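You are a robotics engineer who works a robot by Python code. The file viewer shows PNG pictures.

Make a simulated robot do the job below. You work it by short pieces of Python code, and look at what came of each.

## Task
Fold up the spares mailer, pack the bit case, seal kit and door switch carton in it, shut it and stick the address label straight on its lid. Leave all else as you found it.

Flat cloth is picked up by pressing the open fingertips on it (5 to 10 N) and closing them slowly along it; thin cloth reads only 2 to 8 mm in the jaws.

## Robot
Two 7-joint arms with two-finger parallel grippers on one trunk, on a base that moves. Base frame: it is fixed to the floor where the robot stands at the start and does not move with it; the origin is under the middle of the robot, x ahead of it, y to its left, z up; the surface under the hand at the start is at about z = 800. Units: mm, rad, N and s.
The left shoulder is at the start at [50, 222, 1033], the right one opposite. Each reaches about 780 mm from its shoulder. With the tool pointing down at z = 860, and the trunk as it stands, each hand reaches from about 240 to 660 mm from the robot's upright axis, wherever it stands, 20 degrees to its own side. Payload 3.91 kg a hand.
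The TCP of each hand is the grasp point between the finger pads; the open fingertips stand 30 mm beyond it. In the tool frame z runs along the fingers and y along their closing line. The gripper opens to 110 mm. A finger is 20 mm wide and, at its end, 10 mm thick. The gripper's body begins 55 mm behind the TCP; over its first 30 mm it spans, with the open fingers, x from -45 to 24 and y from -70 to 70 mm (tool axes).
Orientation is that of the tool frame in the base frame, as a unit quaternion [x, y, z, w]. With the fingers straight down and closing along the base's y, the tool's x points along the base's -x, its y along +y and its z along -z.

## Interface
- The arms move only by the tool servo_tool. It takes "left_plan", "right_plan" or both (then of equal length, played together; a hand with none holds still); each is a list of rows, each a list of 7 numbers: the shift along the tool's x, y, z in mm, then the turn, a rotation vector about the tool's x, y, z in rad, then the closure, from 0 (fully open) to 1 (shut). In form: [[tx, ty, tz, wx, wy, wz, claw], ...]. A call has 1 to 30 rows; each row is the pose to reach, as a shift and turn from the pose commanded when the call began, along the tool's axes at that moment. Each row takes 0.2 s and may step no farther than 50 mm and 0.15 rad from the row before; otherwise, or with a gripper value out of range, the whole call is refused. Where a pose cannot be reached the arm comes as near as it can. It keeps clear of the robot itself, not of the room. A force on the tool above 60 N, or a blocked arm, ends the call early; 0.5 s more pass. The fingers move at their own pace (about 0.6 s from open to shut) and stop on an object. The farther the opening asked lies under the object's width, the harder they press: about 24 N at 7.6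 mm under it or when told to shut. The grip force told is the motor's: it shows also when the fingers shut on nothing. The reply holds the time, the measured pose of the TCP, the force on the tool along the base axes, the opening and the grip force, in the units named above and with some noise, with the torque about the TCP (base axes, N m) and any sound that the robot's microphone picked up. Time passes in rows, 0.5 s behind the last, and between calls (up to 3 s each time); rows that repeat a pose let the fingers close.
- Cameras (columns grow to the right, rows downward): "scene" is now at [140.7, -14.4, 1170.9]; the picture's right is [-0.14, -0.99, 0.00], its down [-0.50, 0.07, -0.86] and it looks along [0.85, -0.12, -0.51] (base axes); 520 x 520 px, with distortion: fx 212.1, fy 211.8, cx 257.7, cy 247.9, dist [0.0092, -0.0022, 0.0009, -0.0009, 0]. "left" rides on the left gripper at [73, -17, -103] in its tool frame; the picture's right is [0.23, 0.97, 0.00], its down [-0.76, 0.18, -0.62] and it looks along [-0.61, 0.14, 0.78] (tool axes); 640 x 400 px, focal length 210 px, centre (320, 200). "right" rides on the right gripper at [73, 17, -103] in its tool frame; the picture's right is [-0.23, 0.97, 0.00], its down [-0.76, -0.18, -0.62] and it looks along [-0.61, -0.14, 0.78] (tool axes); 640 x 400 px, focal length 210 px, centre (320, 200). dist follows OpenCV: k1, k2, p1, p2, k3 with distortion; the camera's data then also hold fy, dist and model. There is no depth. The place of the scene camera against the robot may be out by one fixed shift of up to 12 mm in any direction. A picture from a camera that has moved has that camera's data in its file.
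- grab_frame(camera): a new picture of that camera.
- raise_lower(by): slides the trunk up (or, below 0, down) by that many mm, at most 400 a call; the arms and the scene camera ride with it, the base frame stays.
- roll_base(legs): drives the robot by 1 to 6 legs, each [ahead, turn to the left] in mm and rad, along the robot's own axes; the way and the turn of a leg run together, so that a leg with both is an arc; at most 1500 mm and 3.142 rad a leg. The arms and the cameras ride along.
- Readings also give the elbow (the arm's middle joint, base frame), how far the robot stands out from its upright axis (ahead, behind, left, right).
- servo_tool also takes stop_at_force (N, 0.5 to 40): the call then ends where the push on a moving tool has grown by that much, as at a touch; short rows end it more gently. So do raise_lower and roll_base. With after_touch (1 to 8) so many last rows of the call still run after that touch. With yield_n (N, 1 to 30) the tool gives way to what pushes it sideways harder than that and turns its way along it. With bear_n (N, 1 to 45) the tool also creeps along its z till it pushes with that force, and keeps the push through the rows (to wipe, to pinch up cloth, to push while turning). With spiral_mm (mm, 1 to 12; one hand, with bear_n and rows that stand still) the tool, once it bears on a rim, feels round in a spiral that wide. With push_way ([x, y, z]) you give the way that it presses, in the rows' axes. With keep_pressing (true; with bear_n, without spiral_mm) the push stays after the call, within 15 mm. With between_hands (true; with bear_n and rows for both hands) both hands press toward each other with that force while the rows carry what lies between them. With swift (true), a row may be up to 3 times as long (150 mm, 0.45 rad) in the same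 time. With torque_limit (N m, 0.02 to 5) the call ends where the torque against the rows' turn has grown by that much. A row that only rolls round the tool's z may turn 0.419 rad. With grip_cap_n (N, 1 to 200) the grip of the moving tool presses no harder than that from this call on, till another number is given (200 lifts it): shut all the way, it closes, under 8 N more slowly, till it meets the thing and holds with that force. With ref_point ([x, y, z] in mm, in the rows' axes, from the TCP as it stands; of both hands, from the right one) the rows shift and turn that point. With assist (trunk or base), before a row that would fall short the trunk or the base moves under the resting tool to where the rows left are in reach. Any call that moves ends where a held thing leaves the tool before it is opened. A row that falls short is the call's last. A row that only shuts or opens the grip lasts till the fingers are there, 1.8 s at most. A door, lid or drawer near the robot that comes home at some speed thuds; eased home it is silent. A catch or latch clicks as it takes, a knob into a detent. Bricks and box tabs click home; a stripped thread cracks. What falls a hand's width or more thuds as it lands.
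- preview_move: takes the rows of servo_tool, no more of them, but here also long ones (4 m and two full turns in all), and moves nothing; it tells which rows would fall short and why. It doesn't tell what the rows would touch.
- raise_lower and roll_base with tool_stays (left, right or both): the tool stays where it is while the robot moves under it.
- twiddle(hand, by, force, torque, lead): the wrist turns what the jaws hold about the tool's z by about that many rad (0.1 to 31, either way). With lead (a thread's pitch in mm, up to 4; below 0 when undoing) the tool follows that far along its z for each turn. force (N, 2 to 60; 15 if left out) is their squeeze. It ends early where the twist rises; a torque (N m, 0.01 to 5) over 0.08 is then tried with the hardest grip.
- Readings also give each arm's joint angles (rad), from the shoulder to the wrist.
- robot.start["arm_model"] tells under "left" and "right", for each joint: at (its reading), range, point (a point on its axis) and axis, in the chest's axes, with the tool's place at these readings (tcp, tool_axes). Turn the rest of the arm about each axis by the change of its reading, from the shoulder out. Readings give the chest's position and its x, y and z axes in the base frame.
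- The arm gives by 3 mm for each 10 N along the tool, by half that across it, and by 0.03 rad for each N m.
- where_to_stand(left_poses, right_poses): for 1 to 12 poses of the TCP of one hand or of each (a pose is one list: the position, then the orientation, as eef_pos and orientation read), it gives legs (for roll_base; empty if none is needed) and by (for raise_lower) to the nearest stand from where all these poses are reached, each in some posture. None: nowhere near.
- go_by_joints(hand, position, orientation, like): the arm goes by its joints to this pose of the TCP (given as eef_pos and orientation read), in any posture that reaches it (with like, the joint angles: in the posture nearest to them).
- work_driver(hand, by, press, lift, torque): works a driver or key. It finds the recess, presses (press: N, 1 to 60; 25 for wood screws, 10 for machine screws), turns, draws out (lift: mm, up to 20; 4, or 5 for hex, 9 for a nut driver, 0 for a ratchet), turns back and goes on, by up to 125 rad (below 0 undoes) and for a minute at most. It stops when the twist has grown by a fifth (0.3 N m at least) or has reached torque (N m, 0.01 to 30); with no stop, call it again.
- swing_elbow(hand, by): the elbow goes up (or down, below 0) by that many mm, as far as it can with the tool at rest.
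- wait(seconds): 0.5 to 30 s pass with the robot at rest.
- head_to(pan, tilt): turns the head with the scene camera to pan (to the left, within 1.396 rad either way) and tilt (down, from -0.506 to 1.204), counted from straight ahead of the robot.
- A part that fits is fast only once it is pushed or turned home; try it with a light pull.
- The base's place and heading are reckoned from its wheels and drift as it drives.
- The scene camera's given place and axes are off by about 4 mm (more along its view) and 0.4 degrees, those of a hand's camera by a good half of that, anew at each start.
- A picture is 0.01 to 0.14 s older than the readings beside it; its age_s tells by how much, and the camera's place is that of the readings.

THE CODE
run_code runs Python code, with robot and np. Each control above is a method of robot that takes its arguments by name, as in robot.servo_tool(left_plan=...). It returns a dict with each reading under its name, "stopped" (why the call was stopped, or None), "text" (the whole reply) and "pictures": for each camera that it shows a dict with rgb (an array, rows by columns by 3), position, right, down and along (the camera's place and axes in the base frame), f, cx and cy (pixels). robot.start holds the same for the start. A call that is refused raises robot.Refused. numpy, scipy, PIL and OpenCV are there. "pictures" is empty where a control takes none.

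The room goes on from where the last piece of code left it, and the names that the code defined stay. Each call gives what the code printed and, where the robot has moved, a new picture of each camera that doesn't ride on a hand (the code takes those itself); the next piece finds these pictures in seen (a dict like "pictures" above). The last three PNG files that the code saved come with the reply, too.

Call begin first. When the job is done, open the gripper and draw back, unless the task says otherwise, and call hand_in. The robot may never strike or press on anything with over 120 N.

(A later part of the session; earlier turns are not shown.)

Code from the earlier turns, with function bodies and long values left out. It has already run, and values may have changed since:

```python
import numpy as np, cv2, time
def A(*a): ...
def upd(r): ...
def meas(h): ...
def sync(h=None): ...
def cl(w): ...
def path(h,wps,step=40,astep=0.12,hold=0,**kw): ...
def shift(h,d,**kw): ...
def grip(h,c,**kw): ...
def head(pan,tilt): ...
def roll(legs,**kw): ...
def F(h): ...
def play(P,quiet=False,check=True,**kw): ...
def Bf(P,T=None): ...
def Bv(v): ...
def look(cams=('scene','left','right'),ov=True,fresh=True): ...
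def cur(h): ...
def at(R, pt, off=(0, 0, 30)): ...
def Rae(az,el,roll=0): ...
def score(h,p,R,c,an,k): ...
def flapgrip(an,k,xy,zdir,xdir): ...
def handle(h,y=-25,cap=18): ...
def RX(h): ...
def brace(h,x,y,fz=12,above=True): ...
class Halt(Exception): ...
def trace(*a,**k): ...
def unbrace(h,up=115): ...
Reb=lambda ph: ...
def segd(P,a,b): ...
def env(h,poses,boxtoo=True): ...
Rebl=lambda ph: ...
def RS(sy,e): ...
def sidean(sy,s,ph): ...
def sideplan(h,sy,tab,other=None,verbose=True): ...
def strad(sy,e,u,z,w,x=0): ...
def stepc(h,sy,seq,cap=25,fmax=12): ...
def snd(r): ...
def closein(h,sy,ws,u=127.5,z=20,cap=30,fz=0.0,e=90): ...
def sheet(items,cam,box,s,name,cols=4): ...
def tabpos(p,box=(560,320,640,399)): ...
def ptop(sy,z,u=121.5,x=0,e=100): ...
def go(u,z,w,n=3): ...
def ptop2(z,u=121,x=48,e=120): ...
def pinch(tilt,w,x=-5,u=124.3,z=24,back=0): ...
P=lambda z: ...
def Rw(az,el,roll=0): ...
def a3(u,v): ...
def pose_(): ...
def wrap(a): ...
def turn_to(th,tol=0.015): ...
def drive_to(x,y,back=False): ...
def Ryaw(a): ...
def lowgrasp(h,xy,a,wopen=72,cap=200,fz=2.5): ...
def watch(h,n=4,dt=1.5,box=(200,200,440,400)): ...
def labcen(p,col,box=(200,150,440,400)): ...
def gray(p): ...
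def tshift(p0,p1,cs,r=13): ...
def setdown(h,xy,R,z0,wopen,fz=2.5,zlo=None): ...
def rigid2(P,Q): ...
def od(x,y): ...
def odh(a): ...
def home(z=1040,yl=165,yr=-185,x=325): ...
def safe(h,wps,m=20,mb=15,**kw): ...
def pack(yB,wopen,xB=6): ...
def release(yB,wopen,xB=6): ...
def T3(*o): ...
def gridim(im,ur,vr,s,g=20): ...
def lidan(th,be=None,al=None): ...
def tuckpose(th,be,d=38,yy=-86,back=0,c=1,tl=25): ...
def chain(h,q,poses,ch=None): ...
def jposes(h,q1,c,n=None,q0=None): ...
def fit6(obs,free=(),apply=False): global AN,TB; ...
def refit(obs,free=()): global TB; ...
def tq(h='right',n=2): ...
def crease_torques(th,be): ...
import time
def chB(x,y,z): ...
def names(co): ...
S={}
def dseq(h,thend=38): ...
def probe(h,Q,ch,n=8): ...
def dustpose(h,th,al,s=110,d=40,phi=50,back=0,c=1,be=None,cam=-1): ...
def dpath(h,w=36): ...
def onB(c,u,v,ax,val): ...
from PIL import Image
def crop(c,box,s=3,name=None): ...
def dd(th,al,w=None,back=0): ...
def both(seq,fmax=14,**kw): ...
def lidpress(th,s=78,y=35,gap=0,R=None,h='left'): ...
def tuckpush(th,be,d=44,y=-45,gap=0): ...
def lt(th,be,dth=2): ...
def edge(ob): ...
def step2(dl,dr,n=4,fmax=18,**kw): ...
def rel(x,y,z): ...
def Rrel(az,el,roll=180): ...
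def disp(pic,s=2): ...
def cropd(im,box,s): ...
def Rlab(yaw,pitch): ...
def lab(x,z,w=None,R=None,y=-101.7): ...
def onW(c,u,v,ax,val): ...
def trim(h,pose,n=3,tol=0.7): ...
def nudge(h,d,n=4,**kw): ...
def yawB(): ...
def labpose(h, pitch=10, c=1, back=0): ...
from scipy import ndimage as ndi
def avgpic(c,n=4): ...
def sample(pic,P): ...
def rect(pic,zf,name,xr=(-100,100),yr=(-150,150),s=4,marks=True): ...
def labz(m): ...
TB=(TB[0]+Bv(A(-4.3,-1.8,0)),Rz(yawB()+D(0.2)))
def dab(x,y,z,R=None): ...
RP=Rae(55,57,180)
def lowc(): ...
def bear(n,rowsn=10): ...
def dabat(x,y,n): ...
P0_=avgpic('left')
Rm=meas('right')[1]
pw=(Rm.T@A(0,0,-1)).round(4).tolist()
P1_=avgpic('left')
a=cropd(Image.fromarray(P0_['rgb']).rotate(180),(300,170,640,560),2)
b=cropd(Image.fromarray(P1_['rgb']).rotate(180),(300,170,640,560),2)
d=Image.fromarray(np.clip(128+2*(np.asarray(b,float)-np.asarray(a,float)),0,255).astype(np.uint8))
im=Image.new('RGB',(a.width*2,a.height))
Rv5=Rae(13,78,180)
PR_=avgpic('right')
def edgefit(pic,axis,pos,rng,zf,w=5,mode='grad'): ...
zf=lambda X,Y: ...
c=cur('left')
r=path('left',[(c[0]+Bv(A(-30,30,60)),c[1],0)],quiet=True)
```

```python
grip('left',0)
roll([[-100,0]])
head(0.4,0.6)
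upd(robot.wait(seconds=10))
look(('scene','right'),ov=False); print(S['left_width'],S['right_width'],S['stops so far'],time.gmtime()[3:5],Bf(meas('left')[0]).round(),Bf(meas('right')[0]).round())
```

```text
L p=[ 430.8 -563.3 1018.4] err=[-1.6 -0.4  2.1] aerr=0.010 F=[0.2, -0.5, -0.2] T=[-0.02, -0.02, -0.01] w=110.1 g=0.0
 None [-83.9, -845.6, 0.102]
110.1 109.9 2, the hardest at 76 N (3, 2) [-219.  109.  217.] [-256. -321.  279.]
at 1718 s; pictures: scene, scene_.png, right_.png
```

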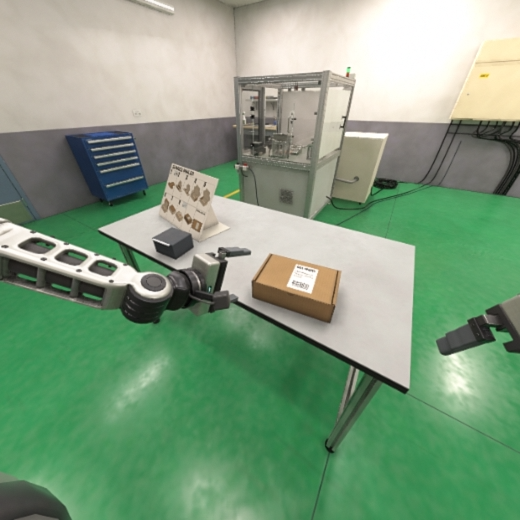

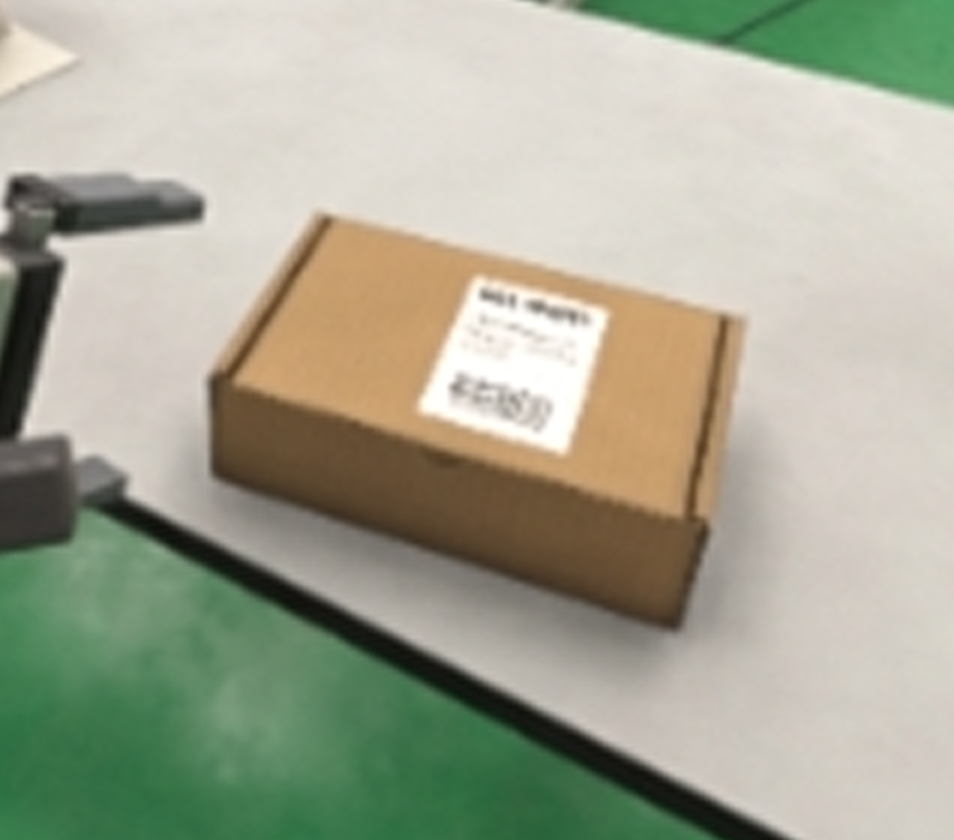

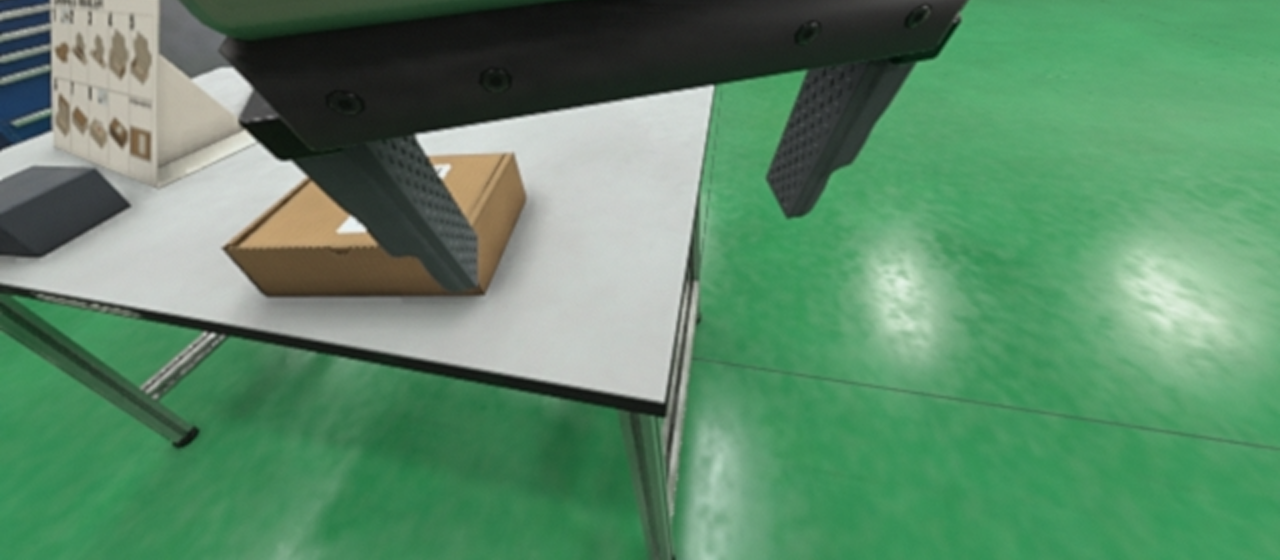

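Request:
hand_in()

```text
Handed in.
```

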